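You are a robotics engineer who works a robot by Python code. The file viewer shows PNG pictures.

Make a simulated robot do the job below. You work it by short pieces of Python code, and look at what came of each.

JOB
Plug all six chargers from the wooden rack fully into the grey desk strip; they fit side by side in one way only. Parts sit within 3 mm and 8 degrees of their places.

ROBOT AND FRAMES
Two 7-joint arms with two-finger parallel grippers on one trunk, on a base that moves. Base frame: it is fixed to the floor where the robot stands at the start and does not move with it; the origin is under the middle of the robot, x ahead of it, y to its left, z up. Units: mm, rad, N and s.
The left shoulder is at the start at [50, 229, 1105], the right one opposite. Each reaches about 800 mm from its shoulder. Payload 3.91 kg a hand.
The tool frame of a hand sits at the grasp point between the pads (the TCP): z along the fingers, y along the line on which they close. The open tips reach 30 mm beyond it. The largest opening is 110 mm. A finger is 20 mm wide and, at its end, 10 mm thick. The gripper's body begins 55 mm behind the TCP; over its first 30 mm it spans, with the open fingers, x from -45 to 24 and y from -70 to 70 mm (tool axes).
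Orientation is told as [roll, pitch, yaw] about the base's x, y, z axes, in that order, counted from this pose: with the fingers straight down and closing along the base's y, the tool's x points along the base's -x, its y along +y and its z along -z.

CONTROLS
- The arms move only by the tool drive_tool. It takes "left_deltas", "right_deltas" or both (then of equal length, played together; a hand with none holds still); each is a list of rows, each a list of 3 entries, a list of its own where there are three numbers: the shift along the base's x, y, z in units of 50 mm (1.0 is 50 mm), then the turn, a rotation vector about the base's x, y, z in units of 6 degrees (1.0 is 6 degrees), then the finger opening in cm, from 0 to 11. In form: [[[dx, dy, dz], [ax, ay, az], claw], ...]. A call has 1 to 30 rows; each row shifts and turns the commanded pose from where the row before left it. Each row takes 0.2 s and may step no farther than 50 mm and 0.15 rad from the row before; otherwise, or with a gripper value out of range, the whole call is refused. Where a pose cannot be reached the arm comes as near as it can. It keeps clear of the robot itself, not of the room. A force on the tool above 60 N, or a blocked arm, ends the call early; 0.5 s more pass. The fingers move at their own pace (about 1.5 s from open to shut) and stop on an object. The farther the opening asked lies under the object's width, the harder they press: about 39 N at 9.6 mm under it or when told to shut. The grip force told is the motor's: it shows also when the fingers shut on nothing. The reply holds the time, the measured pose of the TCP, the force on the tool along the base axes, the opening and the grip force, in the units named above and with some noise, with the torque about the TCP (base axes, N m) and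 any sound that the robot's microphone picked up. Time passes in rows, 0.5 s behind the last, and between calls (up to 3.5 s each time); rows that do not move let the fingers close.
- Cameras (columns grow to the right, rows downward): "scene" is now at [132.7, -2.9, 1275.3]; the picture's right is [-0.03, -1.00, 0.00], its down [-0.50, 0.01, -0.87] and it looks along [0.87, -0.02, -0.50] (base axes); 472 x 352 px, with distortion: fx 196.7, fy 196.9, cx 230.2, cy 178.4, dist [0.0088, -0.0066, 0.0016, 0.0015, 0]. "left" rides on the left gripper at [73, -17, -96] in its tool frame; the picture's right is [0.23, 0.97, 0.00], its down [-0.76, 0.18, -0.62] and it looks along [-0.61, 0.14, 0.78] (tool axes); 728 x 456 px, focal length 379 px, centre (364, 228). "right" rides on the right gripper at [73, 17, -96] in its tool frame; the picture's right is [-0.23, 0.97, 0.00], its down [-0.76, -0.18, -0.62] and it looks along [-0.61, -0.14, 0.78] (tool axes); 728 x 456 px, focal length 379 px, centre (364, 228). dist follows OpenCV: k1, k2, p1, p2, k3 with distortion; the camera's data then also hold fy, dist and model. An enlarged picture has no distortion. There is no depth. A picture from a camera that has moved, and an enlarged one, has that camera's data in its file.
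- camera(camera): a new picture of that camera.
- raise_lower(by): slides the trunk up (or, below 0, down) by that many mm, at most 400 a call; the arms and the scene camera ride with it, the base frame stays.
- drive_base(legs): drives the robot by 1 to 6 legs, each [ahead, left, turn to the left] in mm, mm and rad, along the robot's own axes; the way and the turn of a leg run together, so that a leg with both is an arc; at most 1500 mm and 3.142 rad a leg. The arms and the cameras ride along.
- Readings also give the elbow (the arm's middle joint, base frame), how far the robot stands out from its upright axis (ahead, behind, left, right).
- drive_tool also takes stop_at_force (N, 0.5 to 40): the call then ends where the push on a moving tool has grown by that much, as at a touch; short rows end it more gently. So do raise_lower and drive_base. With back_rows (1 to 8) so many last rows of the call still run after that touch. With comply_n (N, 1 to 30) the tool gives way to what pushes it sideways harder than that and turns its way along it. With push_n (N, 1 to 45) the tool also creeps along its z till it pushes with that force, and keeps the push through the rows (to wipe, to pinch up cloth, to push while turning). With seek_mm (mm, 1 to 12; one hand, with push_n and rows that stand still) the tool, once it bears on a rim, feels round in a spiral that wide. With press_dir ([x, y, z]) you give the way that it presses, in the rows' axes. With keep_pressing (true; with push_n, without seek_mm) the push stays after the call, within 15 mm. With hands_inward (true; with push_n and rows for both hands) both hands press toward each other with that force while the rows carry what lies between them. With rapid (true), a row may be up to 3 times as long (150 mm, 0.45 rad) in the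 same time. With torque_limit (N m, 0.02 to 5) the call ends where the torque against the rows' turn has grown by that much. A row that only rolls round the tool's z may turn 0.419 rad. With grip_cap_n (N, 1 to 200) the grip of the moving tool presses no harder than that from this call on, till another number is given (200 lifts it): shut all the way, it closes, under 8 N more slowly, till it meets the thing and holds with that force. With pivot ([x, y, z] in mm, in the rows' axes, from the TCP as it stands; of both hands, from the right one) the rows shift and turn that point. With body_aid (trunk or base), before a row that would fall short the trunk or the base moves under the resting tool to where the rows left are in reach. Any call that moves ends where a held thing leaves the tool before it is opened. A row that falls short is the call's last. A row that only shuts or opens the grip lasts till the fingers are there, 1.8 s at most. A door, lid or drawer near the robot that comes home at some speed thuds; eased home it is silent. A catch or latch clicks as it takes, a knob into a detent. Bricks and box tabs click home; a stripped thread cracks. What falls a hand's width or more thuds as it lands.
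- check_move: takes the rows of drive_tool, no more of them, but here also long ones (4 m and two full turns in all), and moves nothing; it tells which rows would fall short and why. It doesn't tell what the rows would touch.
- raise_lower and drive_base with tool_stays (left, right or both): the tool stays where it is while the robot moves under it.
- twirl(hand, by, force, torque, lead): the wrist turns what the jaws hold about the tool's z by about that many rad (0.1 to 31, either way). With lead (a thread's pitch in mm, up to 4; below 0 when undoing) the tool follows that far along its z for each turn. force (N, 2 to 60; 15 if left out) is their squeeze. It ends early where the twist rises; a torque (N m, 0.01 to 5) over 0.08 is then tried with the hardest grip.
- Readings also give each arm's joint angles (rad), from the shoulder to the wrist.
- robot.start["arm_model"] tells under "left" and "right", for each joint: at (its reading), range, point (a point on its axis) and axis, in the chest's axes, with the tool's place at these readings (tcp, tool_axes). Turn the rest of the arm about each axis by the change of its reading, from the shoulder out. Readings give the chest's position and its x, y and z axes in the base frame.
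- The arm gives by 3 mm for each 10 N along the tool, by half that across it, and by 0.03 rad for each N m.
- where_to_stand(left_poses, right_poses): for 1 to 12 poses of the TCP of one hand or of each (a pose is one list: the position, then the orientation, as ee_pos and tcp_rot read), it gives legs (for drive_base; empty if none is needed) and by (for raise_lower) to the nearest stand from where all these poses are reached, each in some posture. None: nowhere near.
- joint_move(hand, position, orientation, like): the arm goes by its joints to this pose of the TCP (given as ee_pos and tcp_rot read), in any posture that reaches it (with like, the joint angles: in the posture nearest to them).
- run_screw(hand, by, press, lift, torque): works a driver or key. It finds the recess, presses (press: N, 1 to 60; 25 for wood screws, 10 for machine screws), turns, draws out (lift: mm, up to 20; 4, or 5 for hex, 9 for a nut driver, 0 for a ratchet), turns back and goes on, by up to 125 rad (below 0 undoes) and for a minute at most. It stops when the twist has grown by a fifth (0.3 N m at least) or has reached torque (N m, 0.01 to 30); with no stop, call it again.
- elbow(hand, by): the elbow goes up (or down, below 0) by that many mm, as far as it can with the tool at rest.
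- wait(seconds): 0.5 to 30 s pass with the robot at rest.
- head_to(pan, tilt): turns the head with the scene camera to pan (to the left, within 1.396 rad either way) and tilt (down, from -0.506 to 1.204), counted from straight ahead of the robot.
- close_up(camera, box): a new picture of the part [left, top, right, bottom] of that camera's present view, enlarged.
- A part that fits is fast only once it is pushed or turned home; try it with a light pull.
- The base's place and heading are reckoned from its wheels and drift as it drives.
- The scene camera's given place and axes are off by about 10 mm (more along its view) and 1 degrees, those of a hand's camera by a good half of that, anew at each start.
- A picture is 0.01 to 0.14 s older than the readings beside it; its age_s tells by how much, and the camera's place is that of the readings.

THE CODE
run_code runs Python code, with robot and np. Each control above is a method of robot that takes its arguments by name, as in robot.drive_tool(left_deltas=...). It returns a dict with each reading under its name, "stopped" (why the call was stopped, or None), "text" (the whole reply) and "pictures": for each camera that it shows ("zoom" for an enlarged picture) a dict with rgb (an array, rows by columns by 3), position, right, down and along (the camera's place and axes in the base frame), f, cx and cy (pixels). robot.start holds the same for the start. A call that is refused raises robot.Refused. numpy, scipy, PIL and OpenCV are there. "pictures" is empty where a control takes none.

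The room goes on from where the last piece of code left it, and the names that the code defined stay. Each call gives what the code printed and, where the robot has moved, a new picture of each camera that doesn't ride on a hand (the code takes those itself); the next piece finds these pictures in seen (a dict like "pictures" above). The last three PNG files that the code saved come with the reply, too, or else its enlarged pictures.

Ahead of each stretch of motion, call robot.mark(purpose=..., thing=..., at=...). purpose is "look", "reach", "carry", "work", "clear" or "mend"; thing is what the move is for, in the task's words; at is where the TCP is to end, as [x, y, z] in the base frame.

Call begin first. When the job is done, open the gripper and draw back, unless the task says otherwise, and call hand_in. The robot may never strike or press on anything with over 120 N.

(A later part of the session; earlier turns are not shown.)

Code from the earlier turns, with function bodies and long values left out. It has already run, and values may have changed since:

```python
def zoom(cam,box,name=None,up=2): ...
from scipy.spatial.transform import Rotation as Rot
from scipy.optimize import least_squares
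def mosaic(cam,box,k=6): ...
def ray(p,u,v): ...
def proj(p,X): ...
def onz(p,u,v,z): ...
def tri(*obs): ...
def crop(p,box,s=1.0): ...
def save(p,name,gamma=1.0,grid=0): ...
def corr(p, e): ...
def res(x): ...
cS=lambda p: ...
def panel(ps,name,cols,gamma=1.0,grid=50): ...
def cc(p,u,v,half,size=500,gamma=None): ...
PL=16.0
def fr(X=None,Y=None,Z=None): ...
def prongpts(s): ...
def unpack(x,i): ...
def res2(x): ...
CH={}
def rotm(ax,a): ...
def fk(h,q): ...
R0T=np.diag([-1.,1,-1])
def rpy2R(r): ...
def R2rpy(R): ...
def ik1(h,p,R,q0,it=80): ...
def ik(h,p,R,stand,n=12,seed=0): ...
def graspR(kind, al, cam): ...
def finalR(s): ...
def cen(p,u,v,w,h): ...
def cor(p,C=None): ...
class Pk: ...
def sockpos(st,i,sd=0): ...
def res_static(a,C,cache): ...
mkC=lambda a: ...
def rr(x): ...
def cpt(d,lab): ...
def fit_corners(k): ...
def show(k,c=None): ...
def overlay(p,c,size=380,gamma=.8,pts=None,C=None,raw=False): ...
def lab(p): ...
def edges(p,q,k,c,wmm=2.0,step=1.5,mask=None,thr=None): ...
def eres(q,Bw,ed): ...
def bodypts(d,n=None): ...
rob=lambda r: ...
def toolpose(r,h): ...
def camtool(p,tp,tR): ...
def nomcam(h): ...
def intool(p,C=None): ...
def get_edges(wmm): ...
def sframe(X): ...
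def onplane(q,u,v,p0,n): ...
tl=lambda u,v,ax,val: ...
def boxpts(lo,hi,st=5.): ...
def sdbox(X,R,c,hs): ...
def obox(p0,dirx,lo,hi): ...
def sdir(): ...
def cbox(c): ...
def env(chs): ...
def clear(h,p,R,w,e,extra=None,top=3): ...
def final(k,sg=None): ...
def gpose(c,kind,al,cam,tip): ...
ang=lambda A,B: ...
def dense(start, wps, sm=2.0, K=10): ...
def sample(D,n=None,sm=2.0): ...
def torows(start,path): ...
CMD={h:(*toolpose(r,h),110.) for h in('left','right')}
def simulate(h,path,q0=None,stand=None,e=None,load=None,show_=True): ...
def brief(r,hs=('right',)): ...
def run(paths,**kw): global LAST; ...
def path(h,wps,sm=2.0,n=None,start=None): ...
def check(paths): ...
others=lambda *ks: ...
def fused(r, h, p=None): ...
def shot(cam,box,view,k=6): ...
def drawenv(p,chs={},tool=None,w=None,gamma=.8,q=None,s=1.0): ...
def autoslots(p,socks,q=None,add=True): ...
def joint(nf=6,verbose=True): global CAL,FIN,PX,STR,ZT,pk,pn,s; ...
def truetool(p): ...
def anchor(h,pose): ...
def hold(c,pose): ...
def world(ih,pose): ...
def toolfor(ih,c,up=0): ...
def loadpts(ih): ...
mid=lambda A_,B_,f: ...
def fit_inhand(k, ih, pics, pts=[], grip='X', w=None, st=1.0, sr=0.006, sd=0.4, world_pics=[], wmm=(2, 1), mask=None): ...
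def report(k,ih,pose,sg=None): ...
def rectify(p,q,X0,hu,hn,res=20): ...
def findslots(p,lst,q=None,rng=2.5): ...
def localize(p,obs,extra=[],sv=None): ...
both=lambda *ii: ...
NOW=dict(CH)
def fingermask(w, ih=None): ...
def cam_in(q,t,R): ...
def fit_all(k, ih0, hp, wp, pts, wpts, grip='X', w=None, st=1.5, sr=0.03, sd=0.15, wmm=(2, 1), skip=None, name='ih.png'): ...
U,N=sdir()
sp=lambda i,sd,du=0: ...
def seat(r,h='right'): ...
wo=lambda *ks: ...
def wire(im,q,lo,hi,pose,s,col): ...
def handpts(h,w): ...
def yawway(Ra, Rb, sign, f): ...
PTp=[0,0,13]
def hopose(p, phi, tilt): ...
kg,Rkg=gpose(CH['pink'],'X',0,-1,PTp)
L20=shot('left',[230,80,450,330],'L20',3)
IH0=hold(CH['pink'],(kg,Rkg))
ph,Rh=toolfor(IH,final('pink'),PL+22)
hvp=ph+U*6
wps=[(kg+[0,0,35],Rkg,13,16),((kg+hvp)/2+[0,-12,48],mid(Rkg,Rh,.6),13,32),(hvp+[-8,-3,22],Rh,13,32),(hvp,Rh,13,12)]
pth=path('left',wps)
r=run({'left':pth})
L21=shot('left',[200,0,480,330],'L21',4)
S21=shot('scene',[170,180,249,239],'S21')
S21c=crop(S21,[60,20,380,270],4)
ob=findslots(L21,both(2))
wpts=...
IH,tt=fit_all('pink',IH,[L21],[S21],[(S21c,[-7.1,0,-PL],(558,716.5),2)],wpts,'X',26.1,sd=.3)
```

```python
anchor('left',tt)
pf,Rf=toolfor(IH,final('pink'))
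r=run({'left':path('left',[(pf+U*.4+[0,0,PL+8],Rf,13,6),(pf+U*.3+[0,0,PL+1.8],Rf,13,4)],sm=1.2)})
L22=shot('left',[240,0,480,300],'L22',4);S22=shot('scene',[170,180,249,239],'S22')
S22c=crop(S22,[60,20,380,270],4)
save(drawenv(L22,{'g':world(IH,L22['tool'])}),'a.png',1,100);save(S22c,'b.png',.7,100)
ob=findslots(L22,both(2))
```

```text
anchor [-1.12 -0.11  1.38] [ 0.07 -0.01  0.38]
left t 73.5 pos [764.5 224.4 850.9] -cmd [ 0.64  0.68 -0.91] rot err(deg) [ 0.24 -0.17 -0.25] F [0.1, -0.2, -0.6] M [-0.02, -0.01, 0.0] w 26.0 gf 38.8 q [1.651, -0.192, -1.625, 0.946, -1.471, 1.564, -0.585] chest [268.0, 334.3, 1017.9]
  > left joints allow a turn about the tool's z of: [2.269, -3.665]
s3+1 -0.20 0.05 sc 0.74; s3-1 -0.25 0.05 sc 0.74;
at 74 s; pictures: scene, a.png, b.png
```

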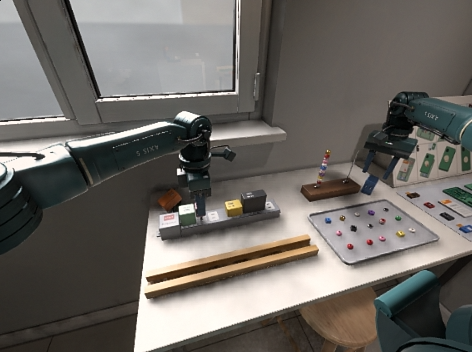

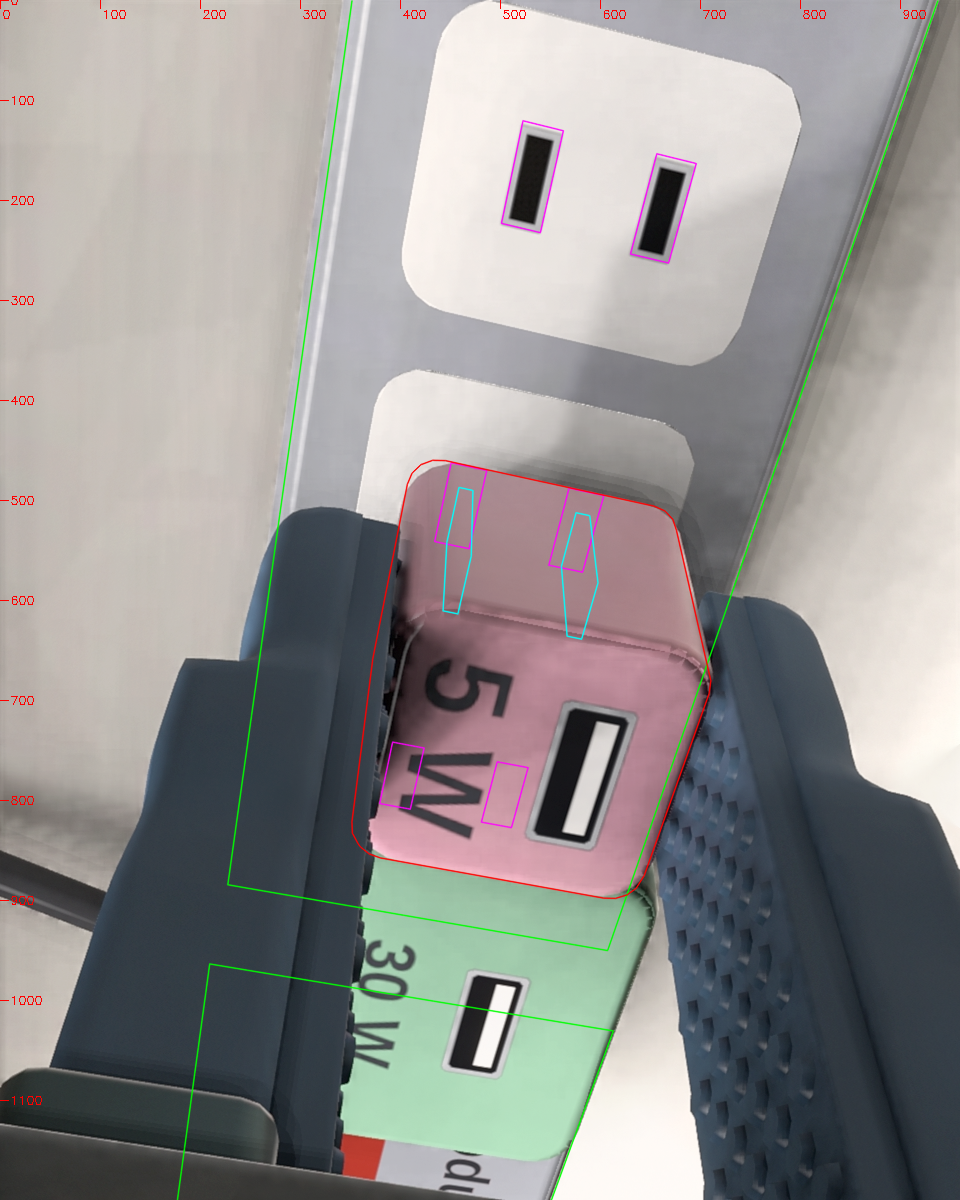

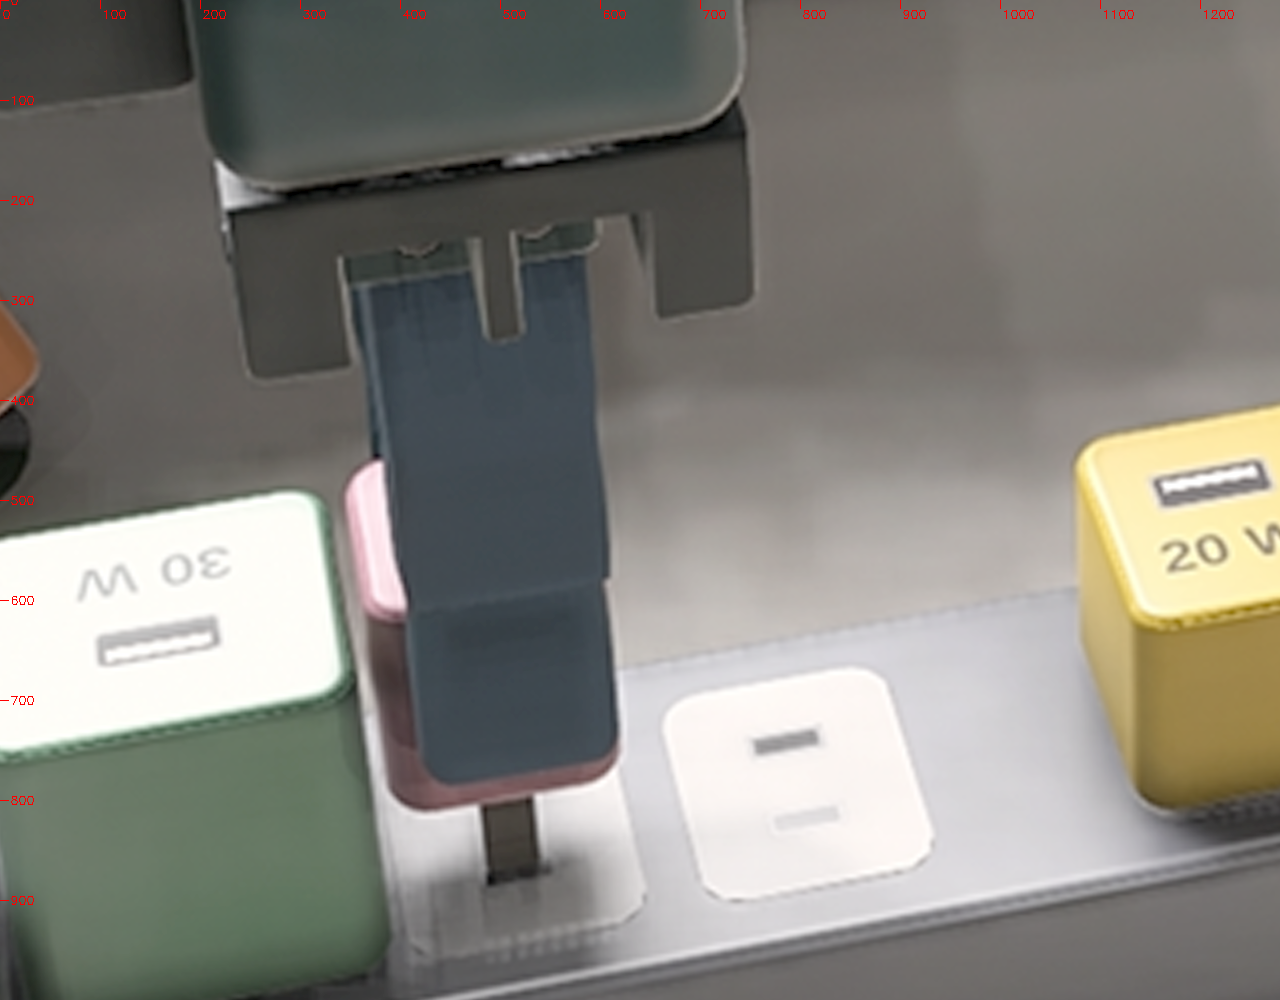

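```python
wpts=[(p,sp(i,sd),(u,v),.7) for p,i,sd,u,v in ob]+[(S22c,sp(i,sd),uv,2) for i,sd,uv in[(2,1,(786,741)),(2,-1,(807,818))]]
IH1,tt=fit_all('pink',IH,[L22],[S22],[(S22c,[-7.1,0,-PL],(514,867),(2,6))],wpts,'X',26.1,st=.1,sr=.003,sd=.02)
report('pink',IH1,tt)
c_=world(IH1,tt);off=c_['t']-PL*c_['R'][:,2]-final('pink')['t'];assert np.linalg.norm(off[:2])<1.3
anchor('left',tt)
robot.mark(purpose='work',thing='push the pink charger into the second socket',at=pf.tolist())
pth=[(pf+[0,0,z],Rf,13.) for z in(PL+off[2]-.2,15.3,13,9.5,6,2,-2)]
r=run({'left':pth},stop_at_force=20);seat(r,'left')
S23=shot('scene',[170,180,249,239],'S23');save(crop(S23,[60,20,380,270],3),'b.png',.7,100)
```

```text
in hand: turn [-0.    0.03 -0.01] shift [0.01 0.01 0.01] d [ 26.03 -12.33  12.39  30.8 ] cost 4.7 sd [0.13 0.15 0.14 0.07 0.08 0.09]
 V ['L22', 'S22'] [[ 0.03  0.02 -0.01  0.06 -0.02 -0.24]
 [ 0.   -0.03  0.02 -0.08 -0.01  0.08]]
 pts [[-0.5, 5.2]]  world [[0.0, 0.2], [0.0, -0.3], [-0.3, 0.1], [-0.6, -0.5]]
pink tip offset along/across/up [-0.48 -0.16  1.04] turn (deg, about along/across/up) [ 0.14  0.22 -0.23]
anchor [-0.23  0.59 -0.76] [ 0.22 -0.18 -0.24]
left t 75.3 pos [763.2 224.8 838.3] -cmd [-0.7   0.78  6.29] rot err(deg) [-0.27 -0.04  0.38] F [1.9, 0.6, 12.7] M [0.04, -0.07, 0.03] w 26.0 gf 38.9 q [1.627, -0.192, -1.635, 0.944, -1.482, 1.541, -0.579] chest [267.5, 334.3, 1019.7]
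  > left joints allow a turn about the tool's z of: [2.269, -3.665]
from seat along/across/up [-0.68 -0.8   4.29] turn [ 0.07 -0.26  0.38] force [-0.86  1.8  12.7 ]
at 75 s; pictures: scene, ih.png, b.png
```

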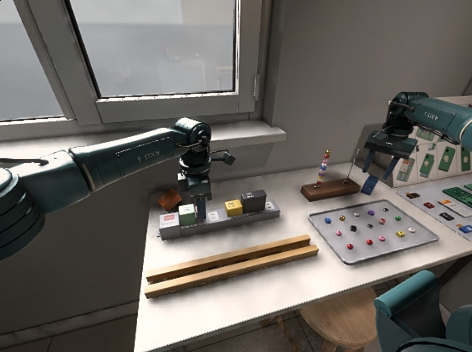

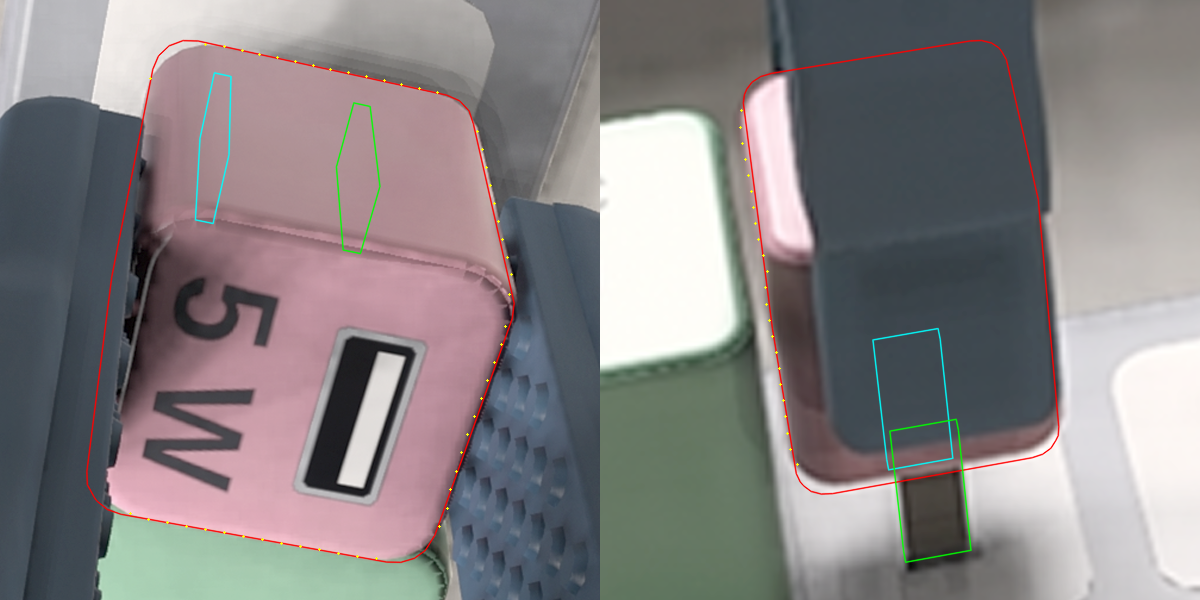

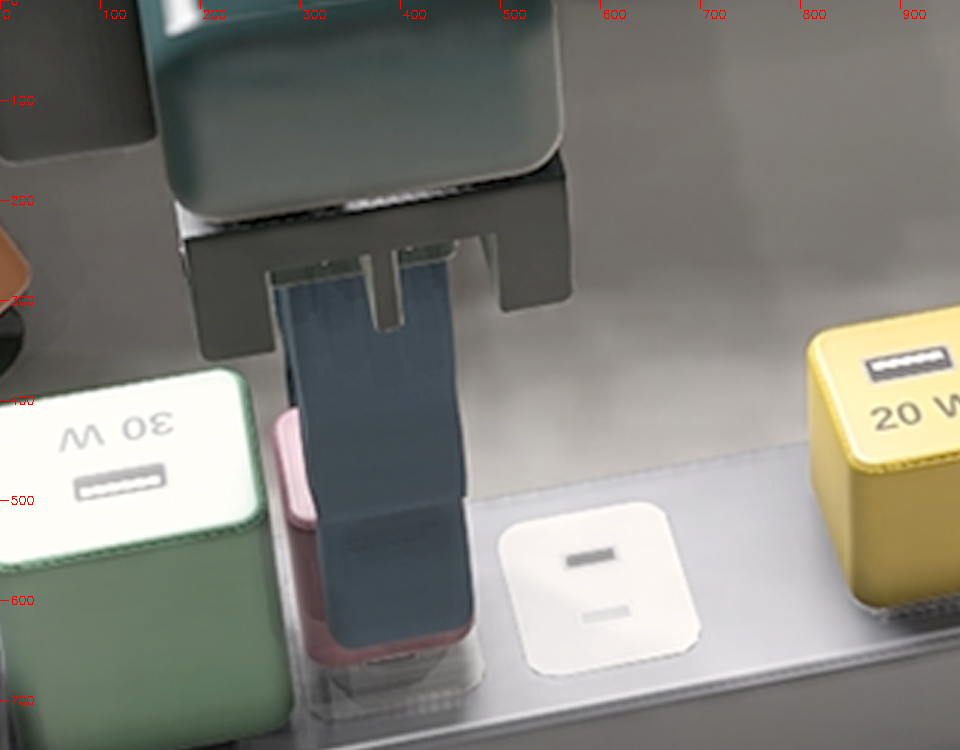

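```python
p0,R0_,_=CMD['left']
pth=[(p0+(N*.6+[0,0,-10.5])*f,R0_,13.) for f in(.3,.6,.85,1)]
r=run({'left':pth},stop_at_force=20);seat(r,'left')
CH['pink']['d']=IH['d']
S23=shot('scene',[170,180,249,239],'S23');save(drawenv(crop(S23,[60,20,380,270],4),{'g':final('pink')},gamma=.7),'b.png',1,100)
```

```text
left t 76.4 pos [763.1 223.7 833.8] -cmd [-1.39 -0.23 12.29] rot err(deg) [-0.13  0.12  0.32] F [-0.5, 2.7, 23.0] M [0.24, 0.06, -0.03] w 26.0 gf 38.7 q [1.616, -0.199, -1.642, 0.93, -1.485, 1.536, -0.586] chest [267.2, 334.4, 1019.8]
  > left joints allow a turn about the tool's z of: [2.269, -3.665]
  > heard: snap
from seat along/across/up [ 0.42 -0.75 -0.21] turn [-0.1  -0.14  0.32] force [-2.6  -0.87 23.  ]
at 76 s; pictures: scene, b.png
```

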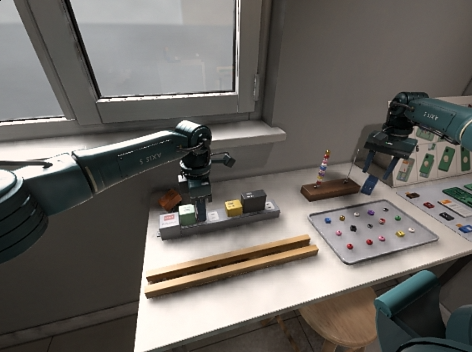

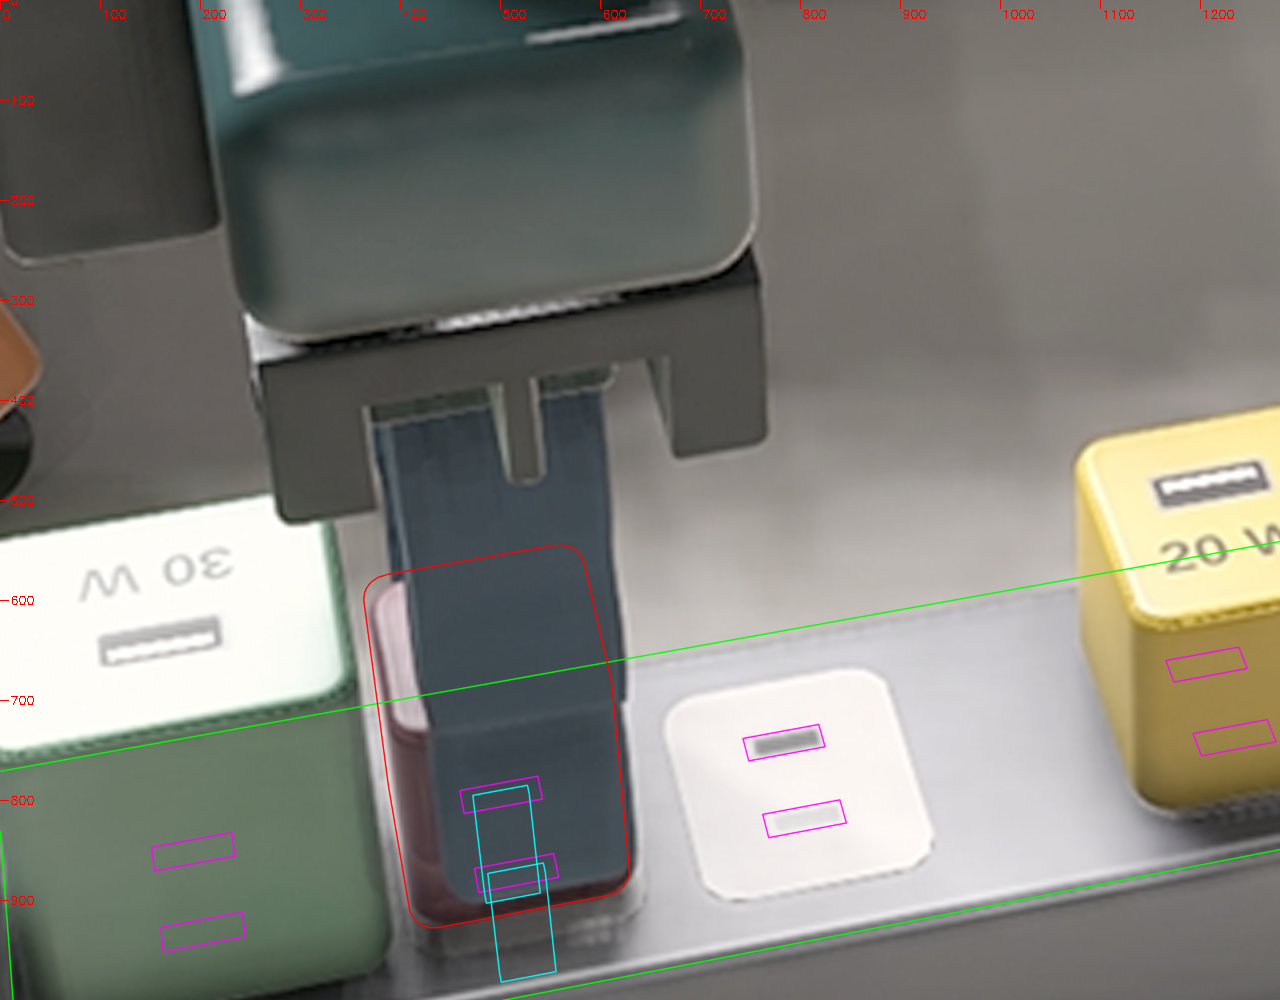

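```python
NOW['pink']=final('pink')
upL=pf+[0,0,48]+U*1.5
robot.mark(purpose='clear',thing='pink charger',at=upL.tolist())
p0,R0_,_=CMD['left']
rel=[((p0+pf)/2,Rf,13.),(pf-[0,0,1],Rf,13.),(pf-[0,0,1],Rf,42.)]
r=run({'left':rel+path('left',[(upL,Rf,44,20)],start=rel[-1],sm=1.3)});assert not r['stopped']
BT=[0,-2.5,12.5];bg,Rbg=gpose(CH['blue'],'X',90,1,BT)
robot.mark(purpose='reach',thing='blue charger',at=bg.tolist())
pth=path('right',[(bg+[0,0,20],Rbg,43,12),(bg,Rbg,42,10)],sm=1.3);simulate('right',pth,e=env(NOW))
r=run({'right':pth+[(bg,Rbg,16.)]})
R24=shot('right',[280,0,520,330],'R24',3)
IHb0=hold(CH['blue'],(bg,Rbg));IHb=fit_inhand('blue',IHb0,[R24],[],'X',r['right_grip_width'],sd=.2,sr=.01)
NOW.pop('blue')
```

```text
left t 78.6 pos [764.4 222.5 881.8] -cmd [ 0.71 -0.03 -0.21] rot err(deg) [-0.01  0.1   0.32] F [0.2, -0.4, 0.6] M [-0.01, 0.0, -0.03] w 43.9 gf 0.0 q [1.7, -0.211, -1.59, 0.904, -1.442, 1.614, -0.595] chest [267.3, 334.6, 1018.6]
  > left joints allow a turn about the tool's z of: [2.269, -3.665]
right 5 rows; ik err 0.2 margin 0.46 q [ 1.85  1.23 -2.09  0.77 -1.32  1.46 -2.46] [(4.2, 4, 'finger', 'wood'), (6.5, 2, 'finger', 'blue'), (18.2, 0, 'body', 'rod'), (22.7, 3, 'cam', 'rod'), (25.2, 4, 'finger', 'tray')]
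right t 80.5 pos [ 693.7 -337.4  822.9] -cmd [1.17 0.58 0.57] rot err(deg) [-0.01 -0.03  0.07] F [-0.1, -0.6, 0.0] M [-0.01, 0.03, 0.0] w 28.9 gf 39.1 q [1.841, 1.232, -2.082, 0.773, -1.325, 1.459, -2.456] chest [267.3, 334.6, 1018.6]
  > right joints allow a turn about the tool's z of: [5.411, -0.524]
in hand: turn [-0.05  0.07  0.1 ] shift [-0.15  0.23 -0.46] d [ 29.25 -34.07  17.2   45.49] cost 4.5 sd [0.16 0.44 0.15 0.3  0.07 0.43]
at 81 s; pictures: scene, ih.png
```

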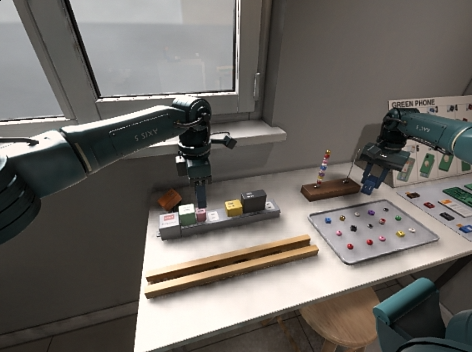

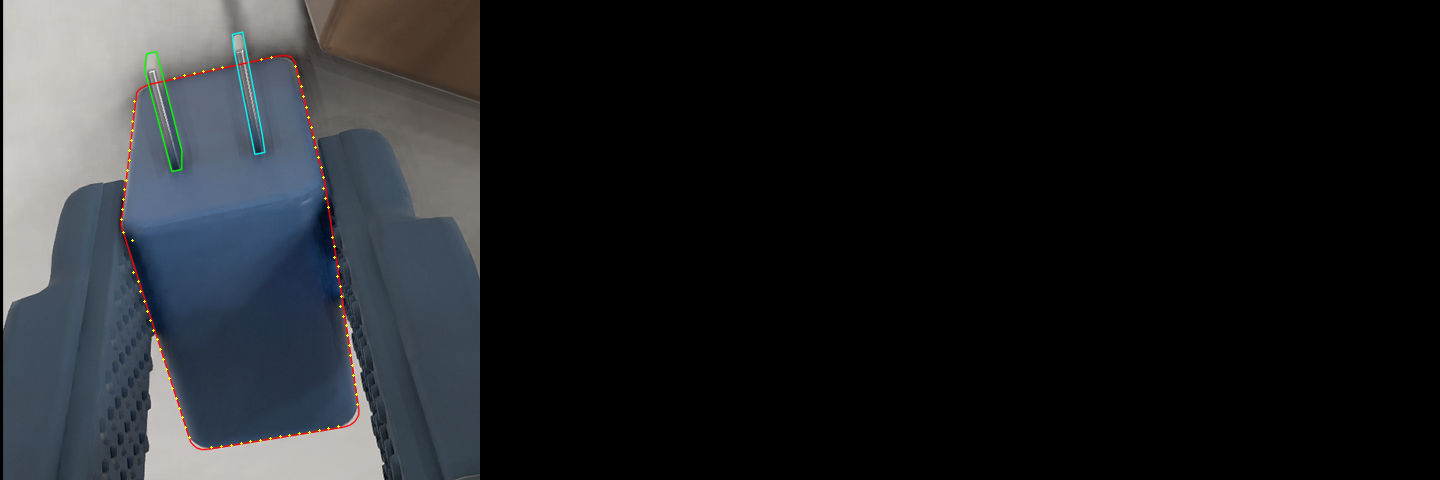

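```python
HO=hopose((715,262,888),40,45)
hR,RhR=toolfor(IHb,HO);LT=[0,-3.5,27.5];hL,RhL=gpose(HO,'X',0,-1,LT);preL=hL-RhL[:,2]*38
YwR,d1=yawway(Rbg,RhR,1,0);YwL,d2=yawway(CMD['left'][1],RhL,1,0);print(np.degrees([d1,d2]),hR,hL)
wR=[(bg+[-6,0,42],Rbg,16,16),(np.array([635,-270,895.]),YwR(.15,0),16,34),(np.array([655,20,915.]),YwR(.65,.35),16,40),(hR+[-12,-40,6],YwR(.95,.92),16,36),(hR,RhR,16,20)]
pR=path('right',wR,sm=1.8)
wL=[(np.array([775,280,935.]),YwL(.4,.15),46,25,.135),(preL+[0,8,12],YwL(.9,.9),46,25,.135),(preL,RhL,46,12,.1)]
pL=path('left',wL,sm=1.8);print(len(pR),len(pL))
qR=simulate('right',pR,e=env(NOW),load=loadpts(IHb));qL=simulate('left',pL,e=env(NOW))
from scipy.spatial import cKDTree
def mutual(a,b,load=None):
    A_=np.concatenate(list(handpts('right',max(a[2],29)).values())+([load] if load is not None else []))@a[1].T+a[0];B_=np.concatenate(list(handpts('left',b[2]).values()))@b[1].T+b[0]
    return cKDTree(A_).query(B_)[0].min()
n=max(len(pR),len(pL));print([round(mutual(pR[min(i,len(pR)-1)],pL[min(i,len(pL)-1)],loadpts(IHb))) for i in range(n)],mutual(pR[-1],(hL,RhL,29)))
check({'right':pR+[pR[-1]]*(n-len(pR)+1),'left':pL+[pL[-1]]*(n-len(pL))+[(hL,RhL,44.)]})
```

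```text
[107.48 138.1 ] [707.13 255.16 915.84] [748.04 289.73 926.18]
23 22
right 23 rows; ik err 0.2 margin 0.18 q [ 2.01  0.86 -1.92  2.27 -1.99  0.82 -2.19] [(5.2, 0, 'load', 'table'), (9.9, 0, 'load', 'wood'), (12.4, 0, 'finger', 'wood'), (14.7, 3, 'body', 'rod'), (23.3, 0, 'cam', 'rod')]
left 22 rows; ik err 0.3 margin 0.03 q [ 1.93 -0.02 -2.24  0.73 -0.08  1.69  1.26] [(23.7, 0, 'finger', 'green'), (34.3, 0, 'finger', 'pink'), (34.8, 15, 'cam', 'sill'), (58.4, 14, 'cam', 'wall'), (59.3, 17, 'wrist', 'wall')]
[351, 358, 368, 376, 383, 393, 380, 365, 347, 321, 295, 266, 236, 212, 191, 169, 139, 105, 72, 48, 33, 24, 22] 5.143793039396813
every row is in reach
at 81 s; pictures: scene
```

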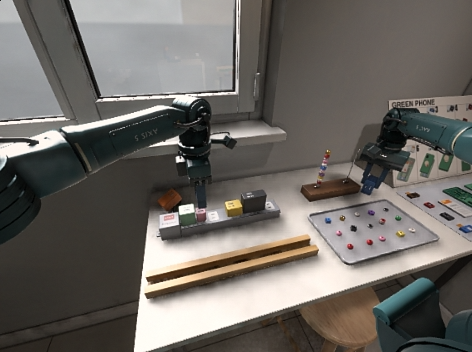

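```python
wR[0]=(bg+[-10,-2,48],Rbg,16,17);wR[1]=(np.array([630,-275,905.]),YwR(.15,0),16,34)
pR=path('right',wR,sm=1.8);simulate('right',pR,e=env(NOW),load=loadpts(IHb))
robot.mark(purpose='carry',thing='blue charger to the hand-over, to turn it prongs down',at=hR.tolist())
r=run({'right':pR,'left':pL})
L25=shot('left',[130,0,600,340],'L25',3);R25=shot('right',[130,0,600,340],'R25',3)
cw=world(IHb,R25['tool'])
save(drawenv(L25,{'b':cw},R25['tool'],29),'a.png',1,100);save(drawenv(R25,{'b':cw},L25['tool'],46),'b.png',1,100)
```

```text
right 23 rows; ik err 0.2 margin 0.18 q [ 2.01  0.85 -1.93  2.27 -1.99  0.81 -2.18] [(5.5, 0, 'load', 'table'), (10.2, 0, 'load', 'wood'), (12.8, 0, 'finger', 'wood'), (18.7, 0, 'body', 'rod'), (23.7, 0, 'cam', 'rod')]
right t 85.6 pos [706.3 254.7 917.6] -cmd [-0.83 -0.46  1.76] rot err(deg) [-0.07  0.06  0.01] F [0.3, -0.2, -1.8] M [0.01, 0.01, -0.01] w 28.9 gf 39.6 q [1.977, 0.869, -1.871, 2.274, -1.976, 0.848, -2.208] chest [267.3, 334.9, 1013.9]
left t 85.6 pos [768.5 304.8 954.2] -cmd [-0.13 -2.2   1.15] rot err(deg) [-0.05  0.    0.18] F [0.3, -0.2, -0.1] M [0.0, 0.0, -0.03] w 45.4 gf 0.1 q [1.862, 0.017, -2.023, 0.723, -0.279, 1.703, 1.351] chest [267.3, 334.9, 1013.9]
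  > left joints allow a turn about the tool's z of: [4.538, -1.745]
  > right joints allow a turn about the tool's z of: [5.411, -1.222]
at 86 s; pictures: scene, a.png, b.png
```

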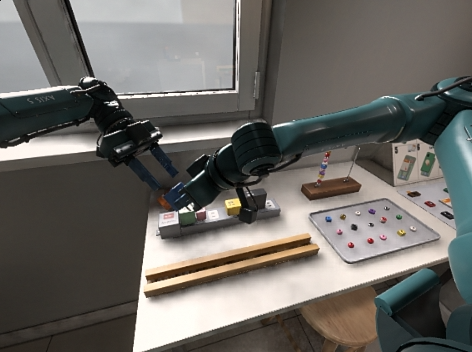

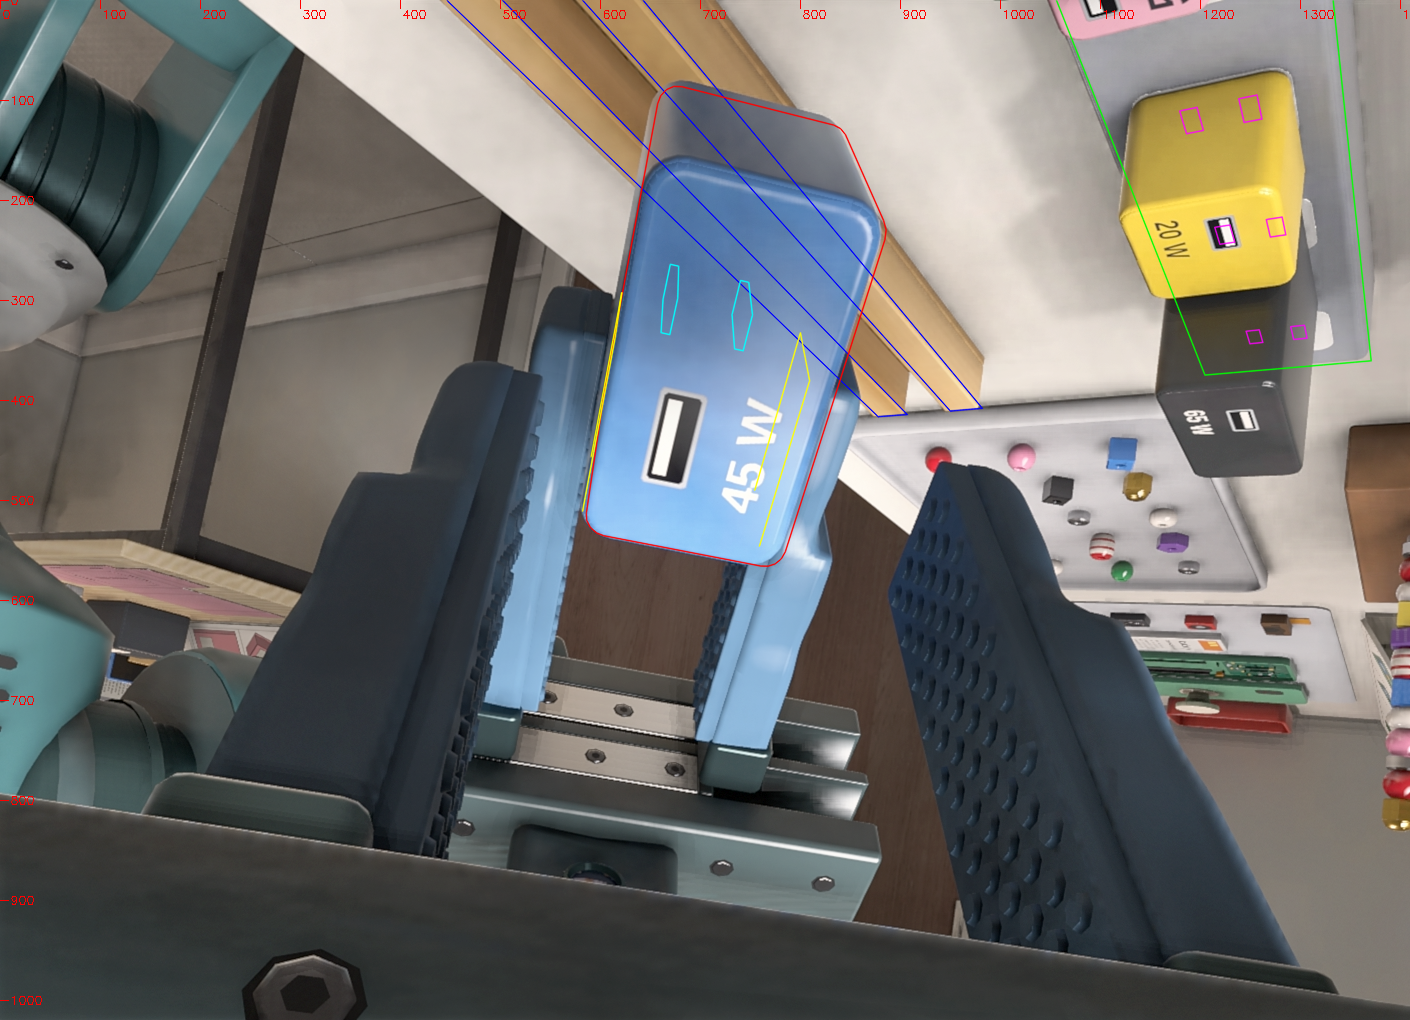

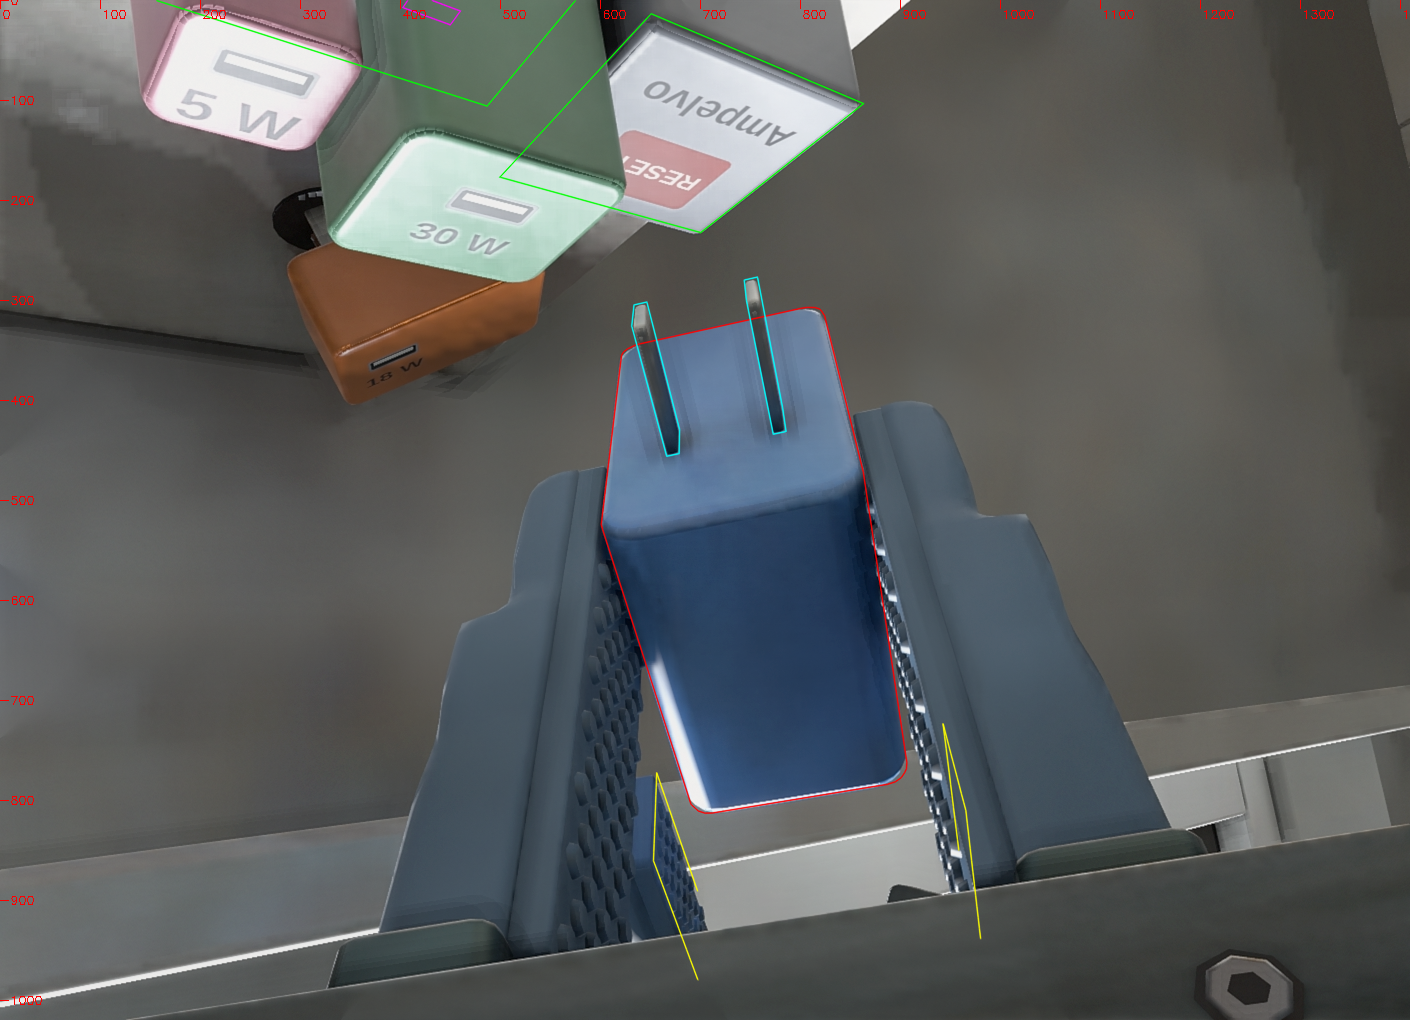

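```python
def fit_free(p,q,k,c,st=1.3,sr=.005,wmm=(2,1),skip=None):
    c0=dict(c);m=c0['t']+c0['R']@[0,(c['d'][1]+c['d'][2])/2,c['d'][3]/2]
    mk=lambda x:dict(R=Rot.from_rotvec(x[:3]).as_matrix()@c0['R'],t=m+x[3:]+Rot.from_rotvec(x[:3]).as_matrix()@(c0['t']-m),d=c0['d'])
    for wm in wmm:
        ed,sc=edges(p,q,k,c,wm,1.5,skip)
        def f(x):
            c=mk(x);return np.r_[x[:3]/sr,x[3:]/st,rob(eres(q,bodypts(c['d'])@c['R'].T+c['t'],ed)/max(1,.2*sc))*.45]
        s_=least_squares(f,np.zeros(6),x_scale='jac');c=mk(s_.x)
    print('free fit',np.degrees(s_.x[:3]),s_.x[3:],'cost %.1f'%s_.cost);return c,ed
cL,ed=fit_free(L25,cor(L25),'blue',cw)
anchor('left',truetool(L25));anchor('right',R25['tool'])
hL,RhL=gpose(cL,'X',0,-1,LT)
robot.mark(purpose='reach',thing='blue charger, taken over by the left hand at its top',at=hL.tolist())
pth=path('left',[(hL-RhL[:,2]*20,RhL,45,11),(hL,RhL,43,9)],sm=1.3)
r=run({'left':pth+[(hL,RhL,16.)]});brief(r,('right',))
L26=shot('left',[220,20,470,330],'L26',3);R26=shot('right',[280,60,520,330],'R26',3)
IH0=hold(cL,(hL,RhL));IH=fit_inhand('blue',IH0,[L26],[],'X',r['left_grip_width'],sd=.2,sr=.01);save(R26,'a.png',.7)
```

```text
free fit [-0.28 -0.24  0.28] [-0.59 -0.13  0.1 ] cost 6.4
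anchor [-0.62 -2.13  1.08] [-0.06  0.02  0.22]
anchor [-0.29 -0.49  2.42] [ 0.03  0.02 -0.01]
left t 88.3 pos [748.7 291.2 928.1] -cmd [ 1.71  1.89 -0.61] rot err(deg) [-0.08 -0.15  0.02] F [1.1, -1.2, 0.0] M [0.0, 0.06, 0.04] w 28.9 gf 39.2 q [1.862, 0.063, -2.023, 0.911, -0.295, 1.552, 1.375] chest [267.3, 334.9, 1013.9]
  > left joints allow a turn about the tool's z of: [4.712, -1.745]
right t 88.3 pos [706.3 256.1 917.2] -cmd [-0.54  1.43 -1.06] rot err(deg) [-0.07  0.07  0.17] F [-0.9, 0.3, -0.6] M [-0.02, -0.03, 0.1] w 28.9 gf 39.6 q [1.974, 0.867, -1.873, 2.272, -1.977, 0.846, -2.21] chest [267.3, 334.9, 1013.9]
  > left joints allow a turn about the tool's z of: [4.712, -1.745]
in hand: turn [ 0.31  0.83 -0.17] shift [ 1.51 -0.65 -1.1 ] d [ 29.32 -34.13  17.2   45.62] cost 17.7 sd [0.18 0.29 0.15 0.24 0.1  0.45]
at 88 s; pictures: scene, ih.png, a.png
```

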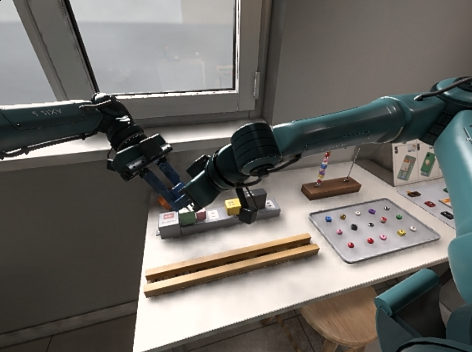

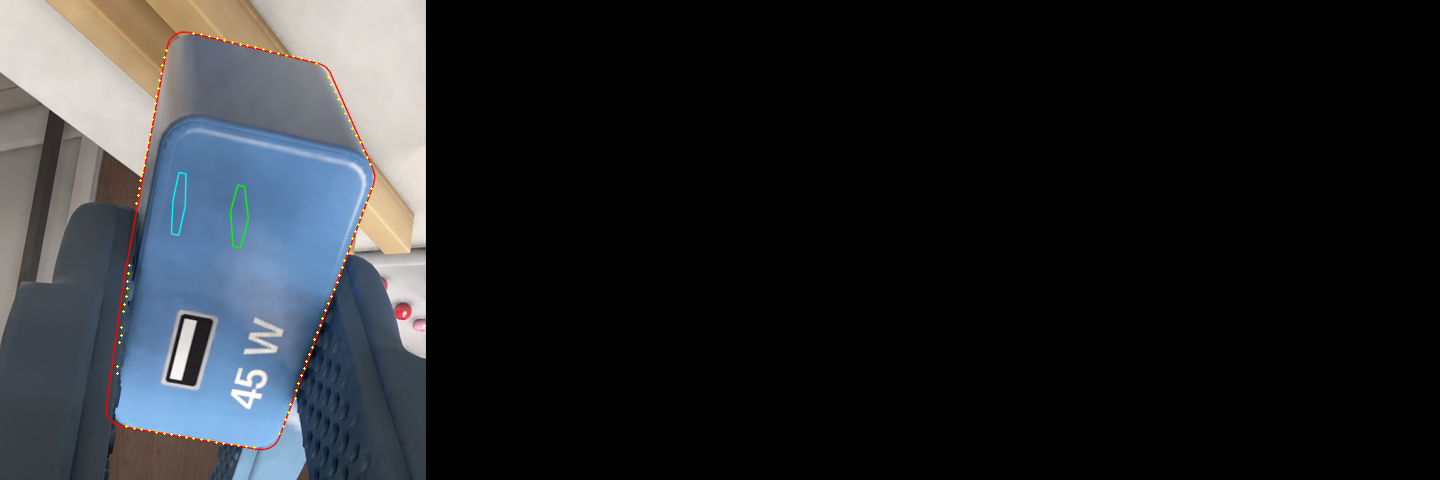

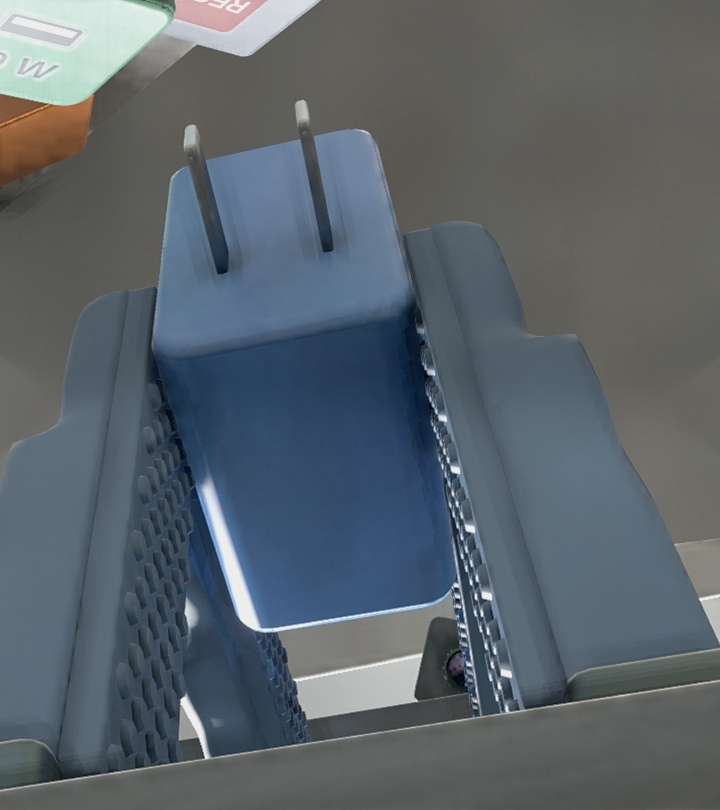

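```python
pR0,RR0,_=CMD['right'];back=pR0-RR0[:,2]*48
og,Rog=gpose(CH['orange'],'X',-15,-1,[0,-7,6.5]);YwR,d1=yawway(RR0,Rog,-1,0)
Rw=rotm([0,0,1],np.radians(125-180))@R0T
ph,Rh=toolfor(IH,final('blue'),PL+22);pL0,RL0,_=CMD['left'];YwL,d2=yawway(RL0,Rh,-1,0);print(np.degrees([d1,d2]))
st_=(pR0,RR0,48.)
pR=path('right',[(back,RR0,50,20),(np.array([650,130,945.]),mid(RR0,Rw,.3),52,32),(np.array([625,10,920.]),Rw,54,30,.1)],start=st_,sm=1.6)
pL=[CMD['left']]*3+path('left',[(np.array([765,262,935.]),YwL(.3,.45),16,22,.135),(ph+[0,6,32],YwL(.93,1),16,22,.135),(ph,Rh,16,11)],sm=1.8)
simulate('right',pR,e=env(NOW));simulate('left',pL,e=env(NOW),load=loadpts(IH))
def mutualL(a,b,load):
    A_=np.concatenate(list(handpts('right',a[2]).values()))@a[1].T+a[0];B_=np.concatenate(list(handpts('left',29).values())+[load])@b[1].T+b[0];return cKDTree(A_).query(B_)[0].min()
n=max(len(pR),len(pL));ds=[round(mutualL(pR[min(i,len(pR)-1)],pL[min(i,len(pL)-1)],loadpts(IH))) for i in range(n)];print(n,ds)
check({'right':pR+[pR[-1]]*(n-len(pR)+1),'left':pL+[pL[-1]]*(n-len(pL))+[(*toolfor(IH,final('blue'),-12),16.)]})
```

```text
[-109.9 -138.5]
right 21 rows; ik err 0.2 margin 0.09 q [ 2.22  1.31 -1.96  2.12 -1.31  1.69 -1.39] [(65.2, 0, 'finger', 'green'), (75.5, 0, 'finger', 'pink'), (80.1, 18, 'finger', 'black'), (100.1, 0, 'finger', 'head'), (104.6, 0, 'finger', 'strip')]
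left 25 rows; ik err 7.3 margin 0.03 q [ 1.71 -0.35 -1.59  0.73 -1.44  1.64 -0.64] [(8.0, 24, 'load', 'pink'), (8.7, 24, 'load', 'yellow'), (22.0, 24, 'load', 'strip'), (22.2, 16, 'load', 'green'), (27.4, 8, 'cam', 'sill')]
25 [5, 10, 25, 39, 52, 65, 83, 99, 110, 117, 120, 113, 109, 110, 112, 110, 110, 110, 110, 113, 106, 96, 90, 85, 83]
left hand would fall short: row 10, 12 (row 10: joint 2, 6 at its end (1 is at the shoulder); short by 6.0 mm and 0.122 rad; another posture of the arm reaches the last pose; with body_aid the robot looks for a place from which the rows are in reach)
at 88 s; pictures: scene
```

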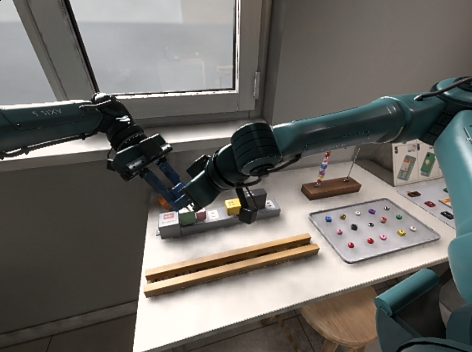

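```python
Rv0=rotm([0,0,1],-d2)@Rh;Tw=RL0@Rv0.T
YL=lambda f,g:mid(Tw,np.eye(3),g)@rotm([0,0,1],d2*f)@Rv0
pL=[CMD['left']]*3+path('left',[(np.array([758,272,932.]),YL(.25,.6),16,22,.135),(np.array([758,225,922.]),YL(.65,1),16,22,.135),(ph+[0,3,26],YL(.97,1),16,22,.135),(ph,Rh,16,11)],sm=1.8)
simulate('left',pL,e=env(NOW),load=loadpts(IH))
n=max(len(pR),len(pL));ds=[round(mutualL(pR[min(i,len(pR)-1)],pL[min(i,len(pL)-1)],loadpts(IH))) for i in range(n)];print(n,ds)
check({'right':pR+[pR[-1]]*(n-len(pR)+1),'left':pL+[pL[-1]]*(n-len(pL))+[(*toolfor(IH,final('blue'),-12),16.)]})
```

```text
left 26 rows; ik err 0.3 margin 0.03 q [ 1.86 -0.37 -1.92  0.73 -1.05  1.5  -0.69] [(8.0, 25, 'load', 'pink'), (8.7, 25, 'load', 'yellow'), (19.6, 16, 'load', 'green'), (22.0, 25, 'load', 'strip'), (36.1, 25, 'finger', 'pink')]
26 [5, 10, 25, 39, 54, 68, 86, 102, 113, 120, 120, 114, 111, 113, 115, 113, 112, 111, 112, 115, 116, 102, 91, 87, 84, 83]
every row is in reach
at 88 s; pictures: scene
```

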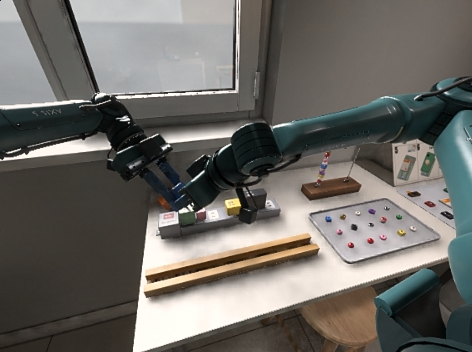

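```python
robot.mark(purpose='carry',thing='blue charger to the third socket of the desk strip (right hand lets go)',at=toolfor(IH,final('blue'))[0].tolist())
r=run({'right':[st_]+pR,'left':[CMD['left']]+pL})
L27=shot('left',[200,0,480,330],'L27',4);S27=shot('scene',[180,175,259,234],'S27')
S27c=crop(S27,[50,20,370,290],4)
save(drawenv(L27,{'g':world(IH,L27['tool']),**wo('orange','black')}),'a.png',1,100);save(S27c,'b.png',.8,100)
```

```text
right t 94.5 pos [625.5  11.9 919.2] -cmd [ 0.5  1.9 -0.8] rot err(deg) [-0.  -0.   0.4] F [1.2, -0.4, 1.1] M [0.0, -0.01, -0.01] w 53.0 gf 0.0 q [2.25, 1.302, -1.984, 2.11, -1.297, 1.693, -1.395] chest [268.9, 333.8, 1010.8]
left t 94.5 pos [759.2 191.6 884.1] -cmd [ 0.14  1.8  -0.32] rot err(deg) [-0.19  0.12  0.12] F [0.5, -0.5, 0.2] M [0.03, -0.01, -0.01] w 28.9 gf 39.1 q [1.88, -0.374, -1.941, 0.728, -1.021, 1.497, -0.693] chest [268.9, 333.8, 1010.8]
  > left joints allow a turn about the tool's z of: [2.269, -3.665]
  > right joints allow a turn about the tool's z of: [4.363, -1.571]
at 95 s; pictures: scene, a.png, b.png
```

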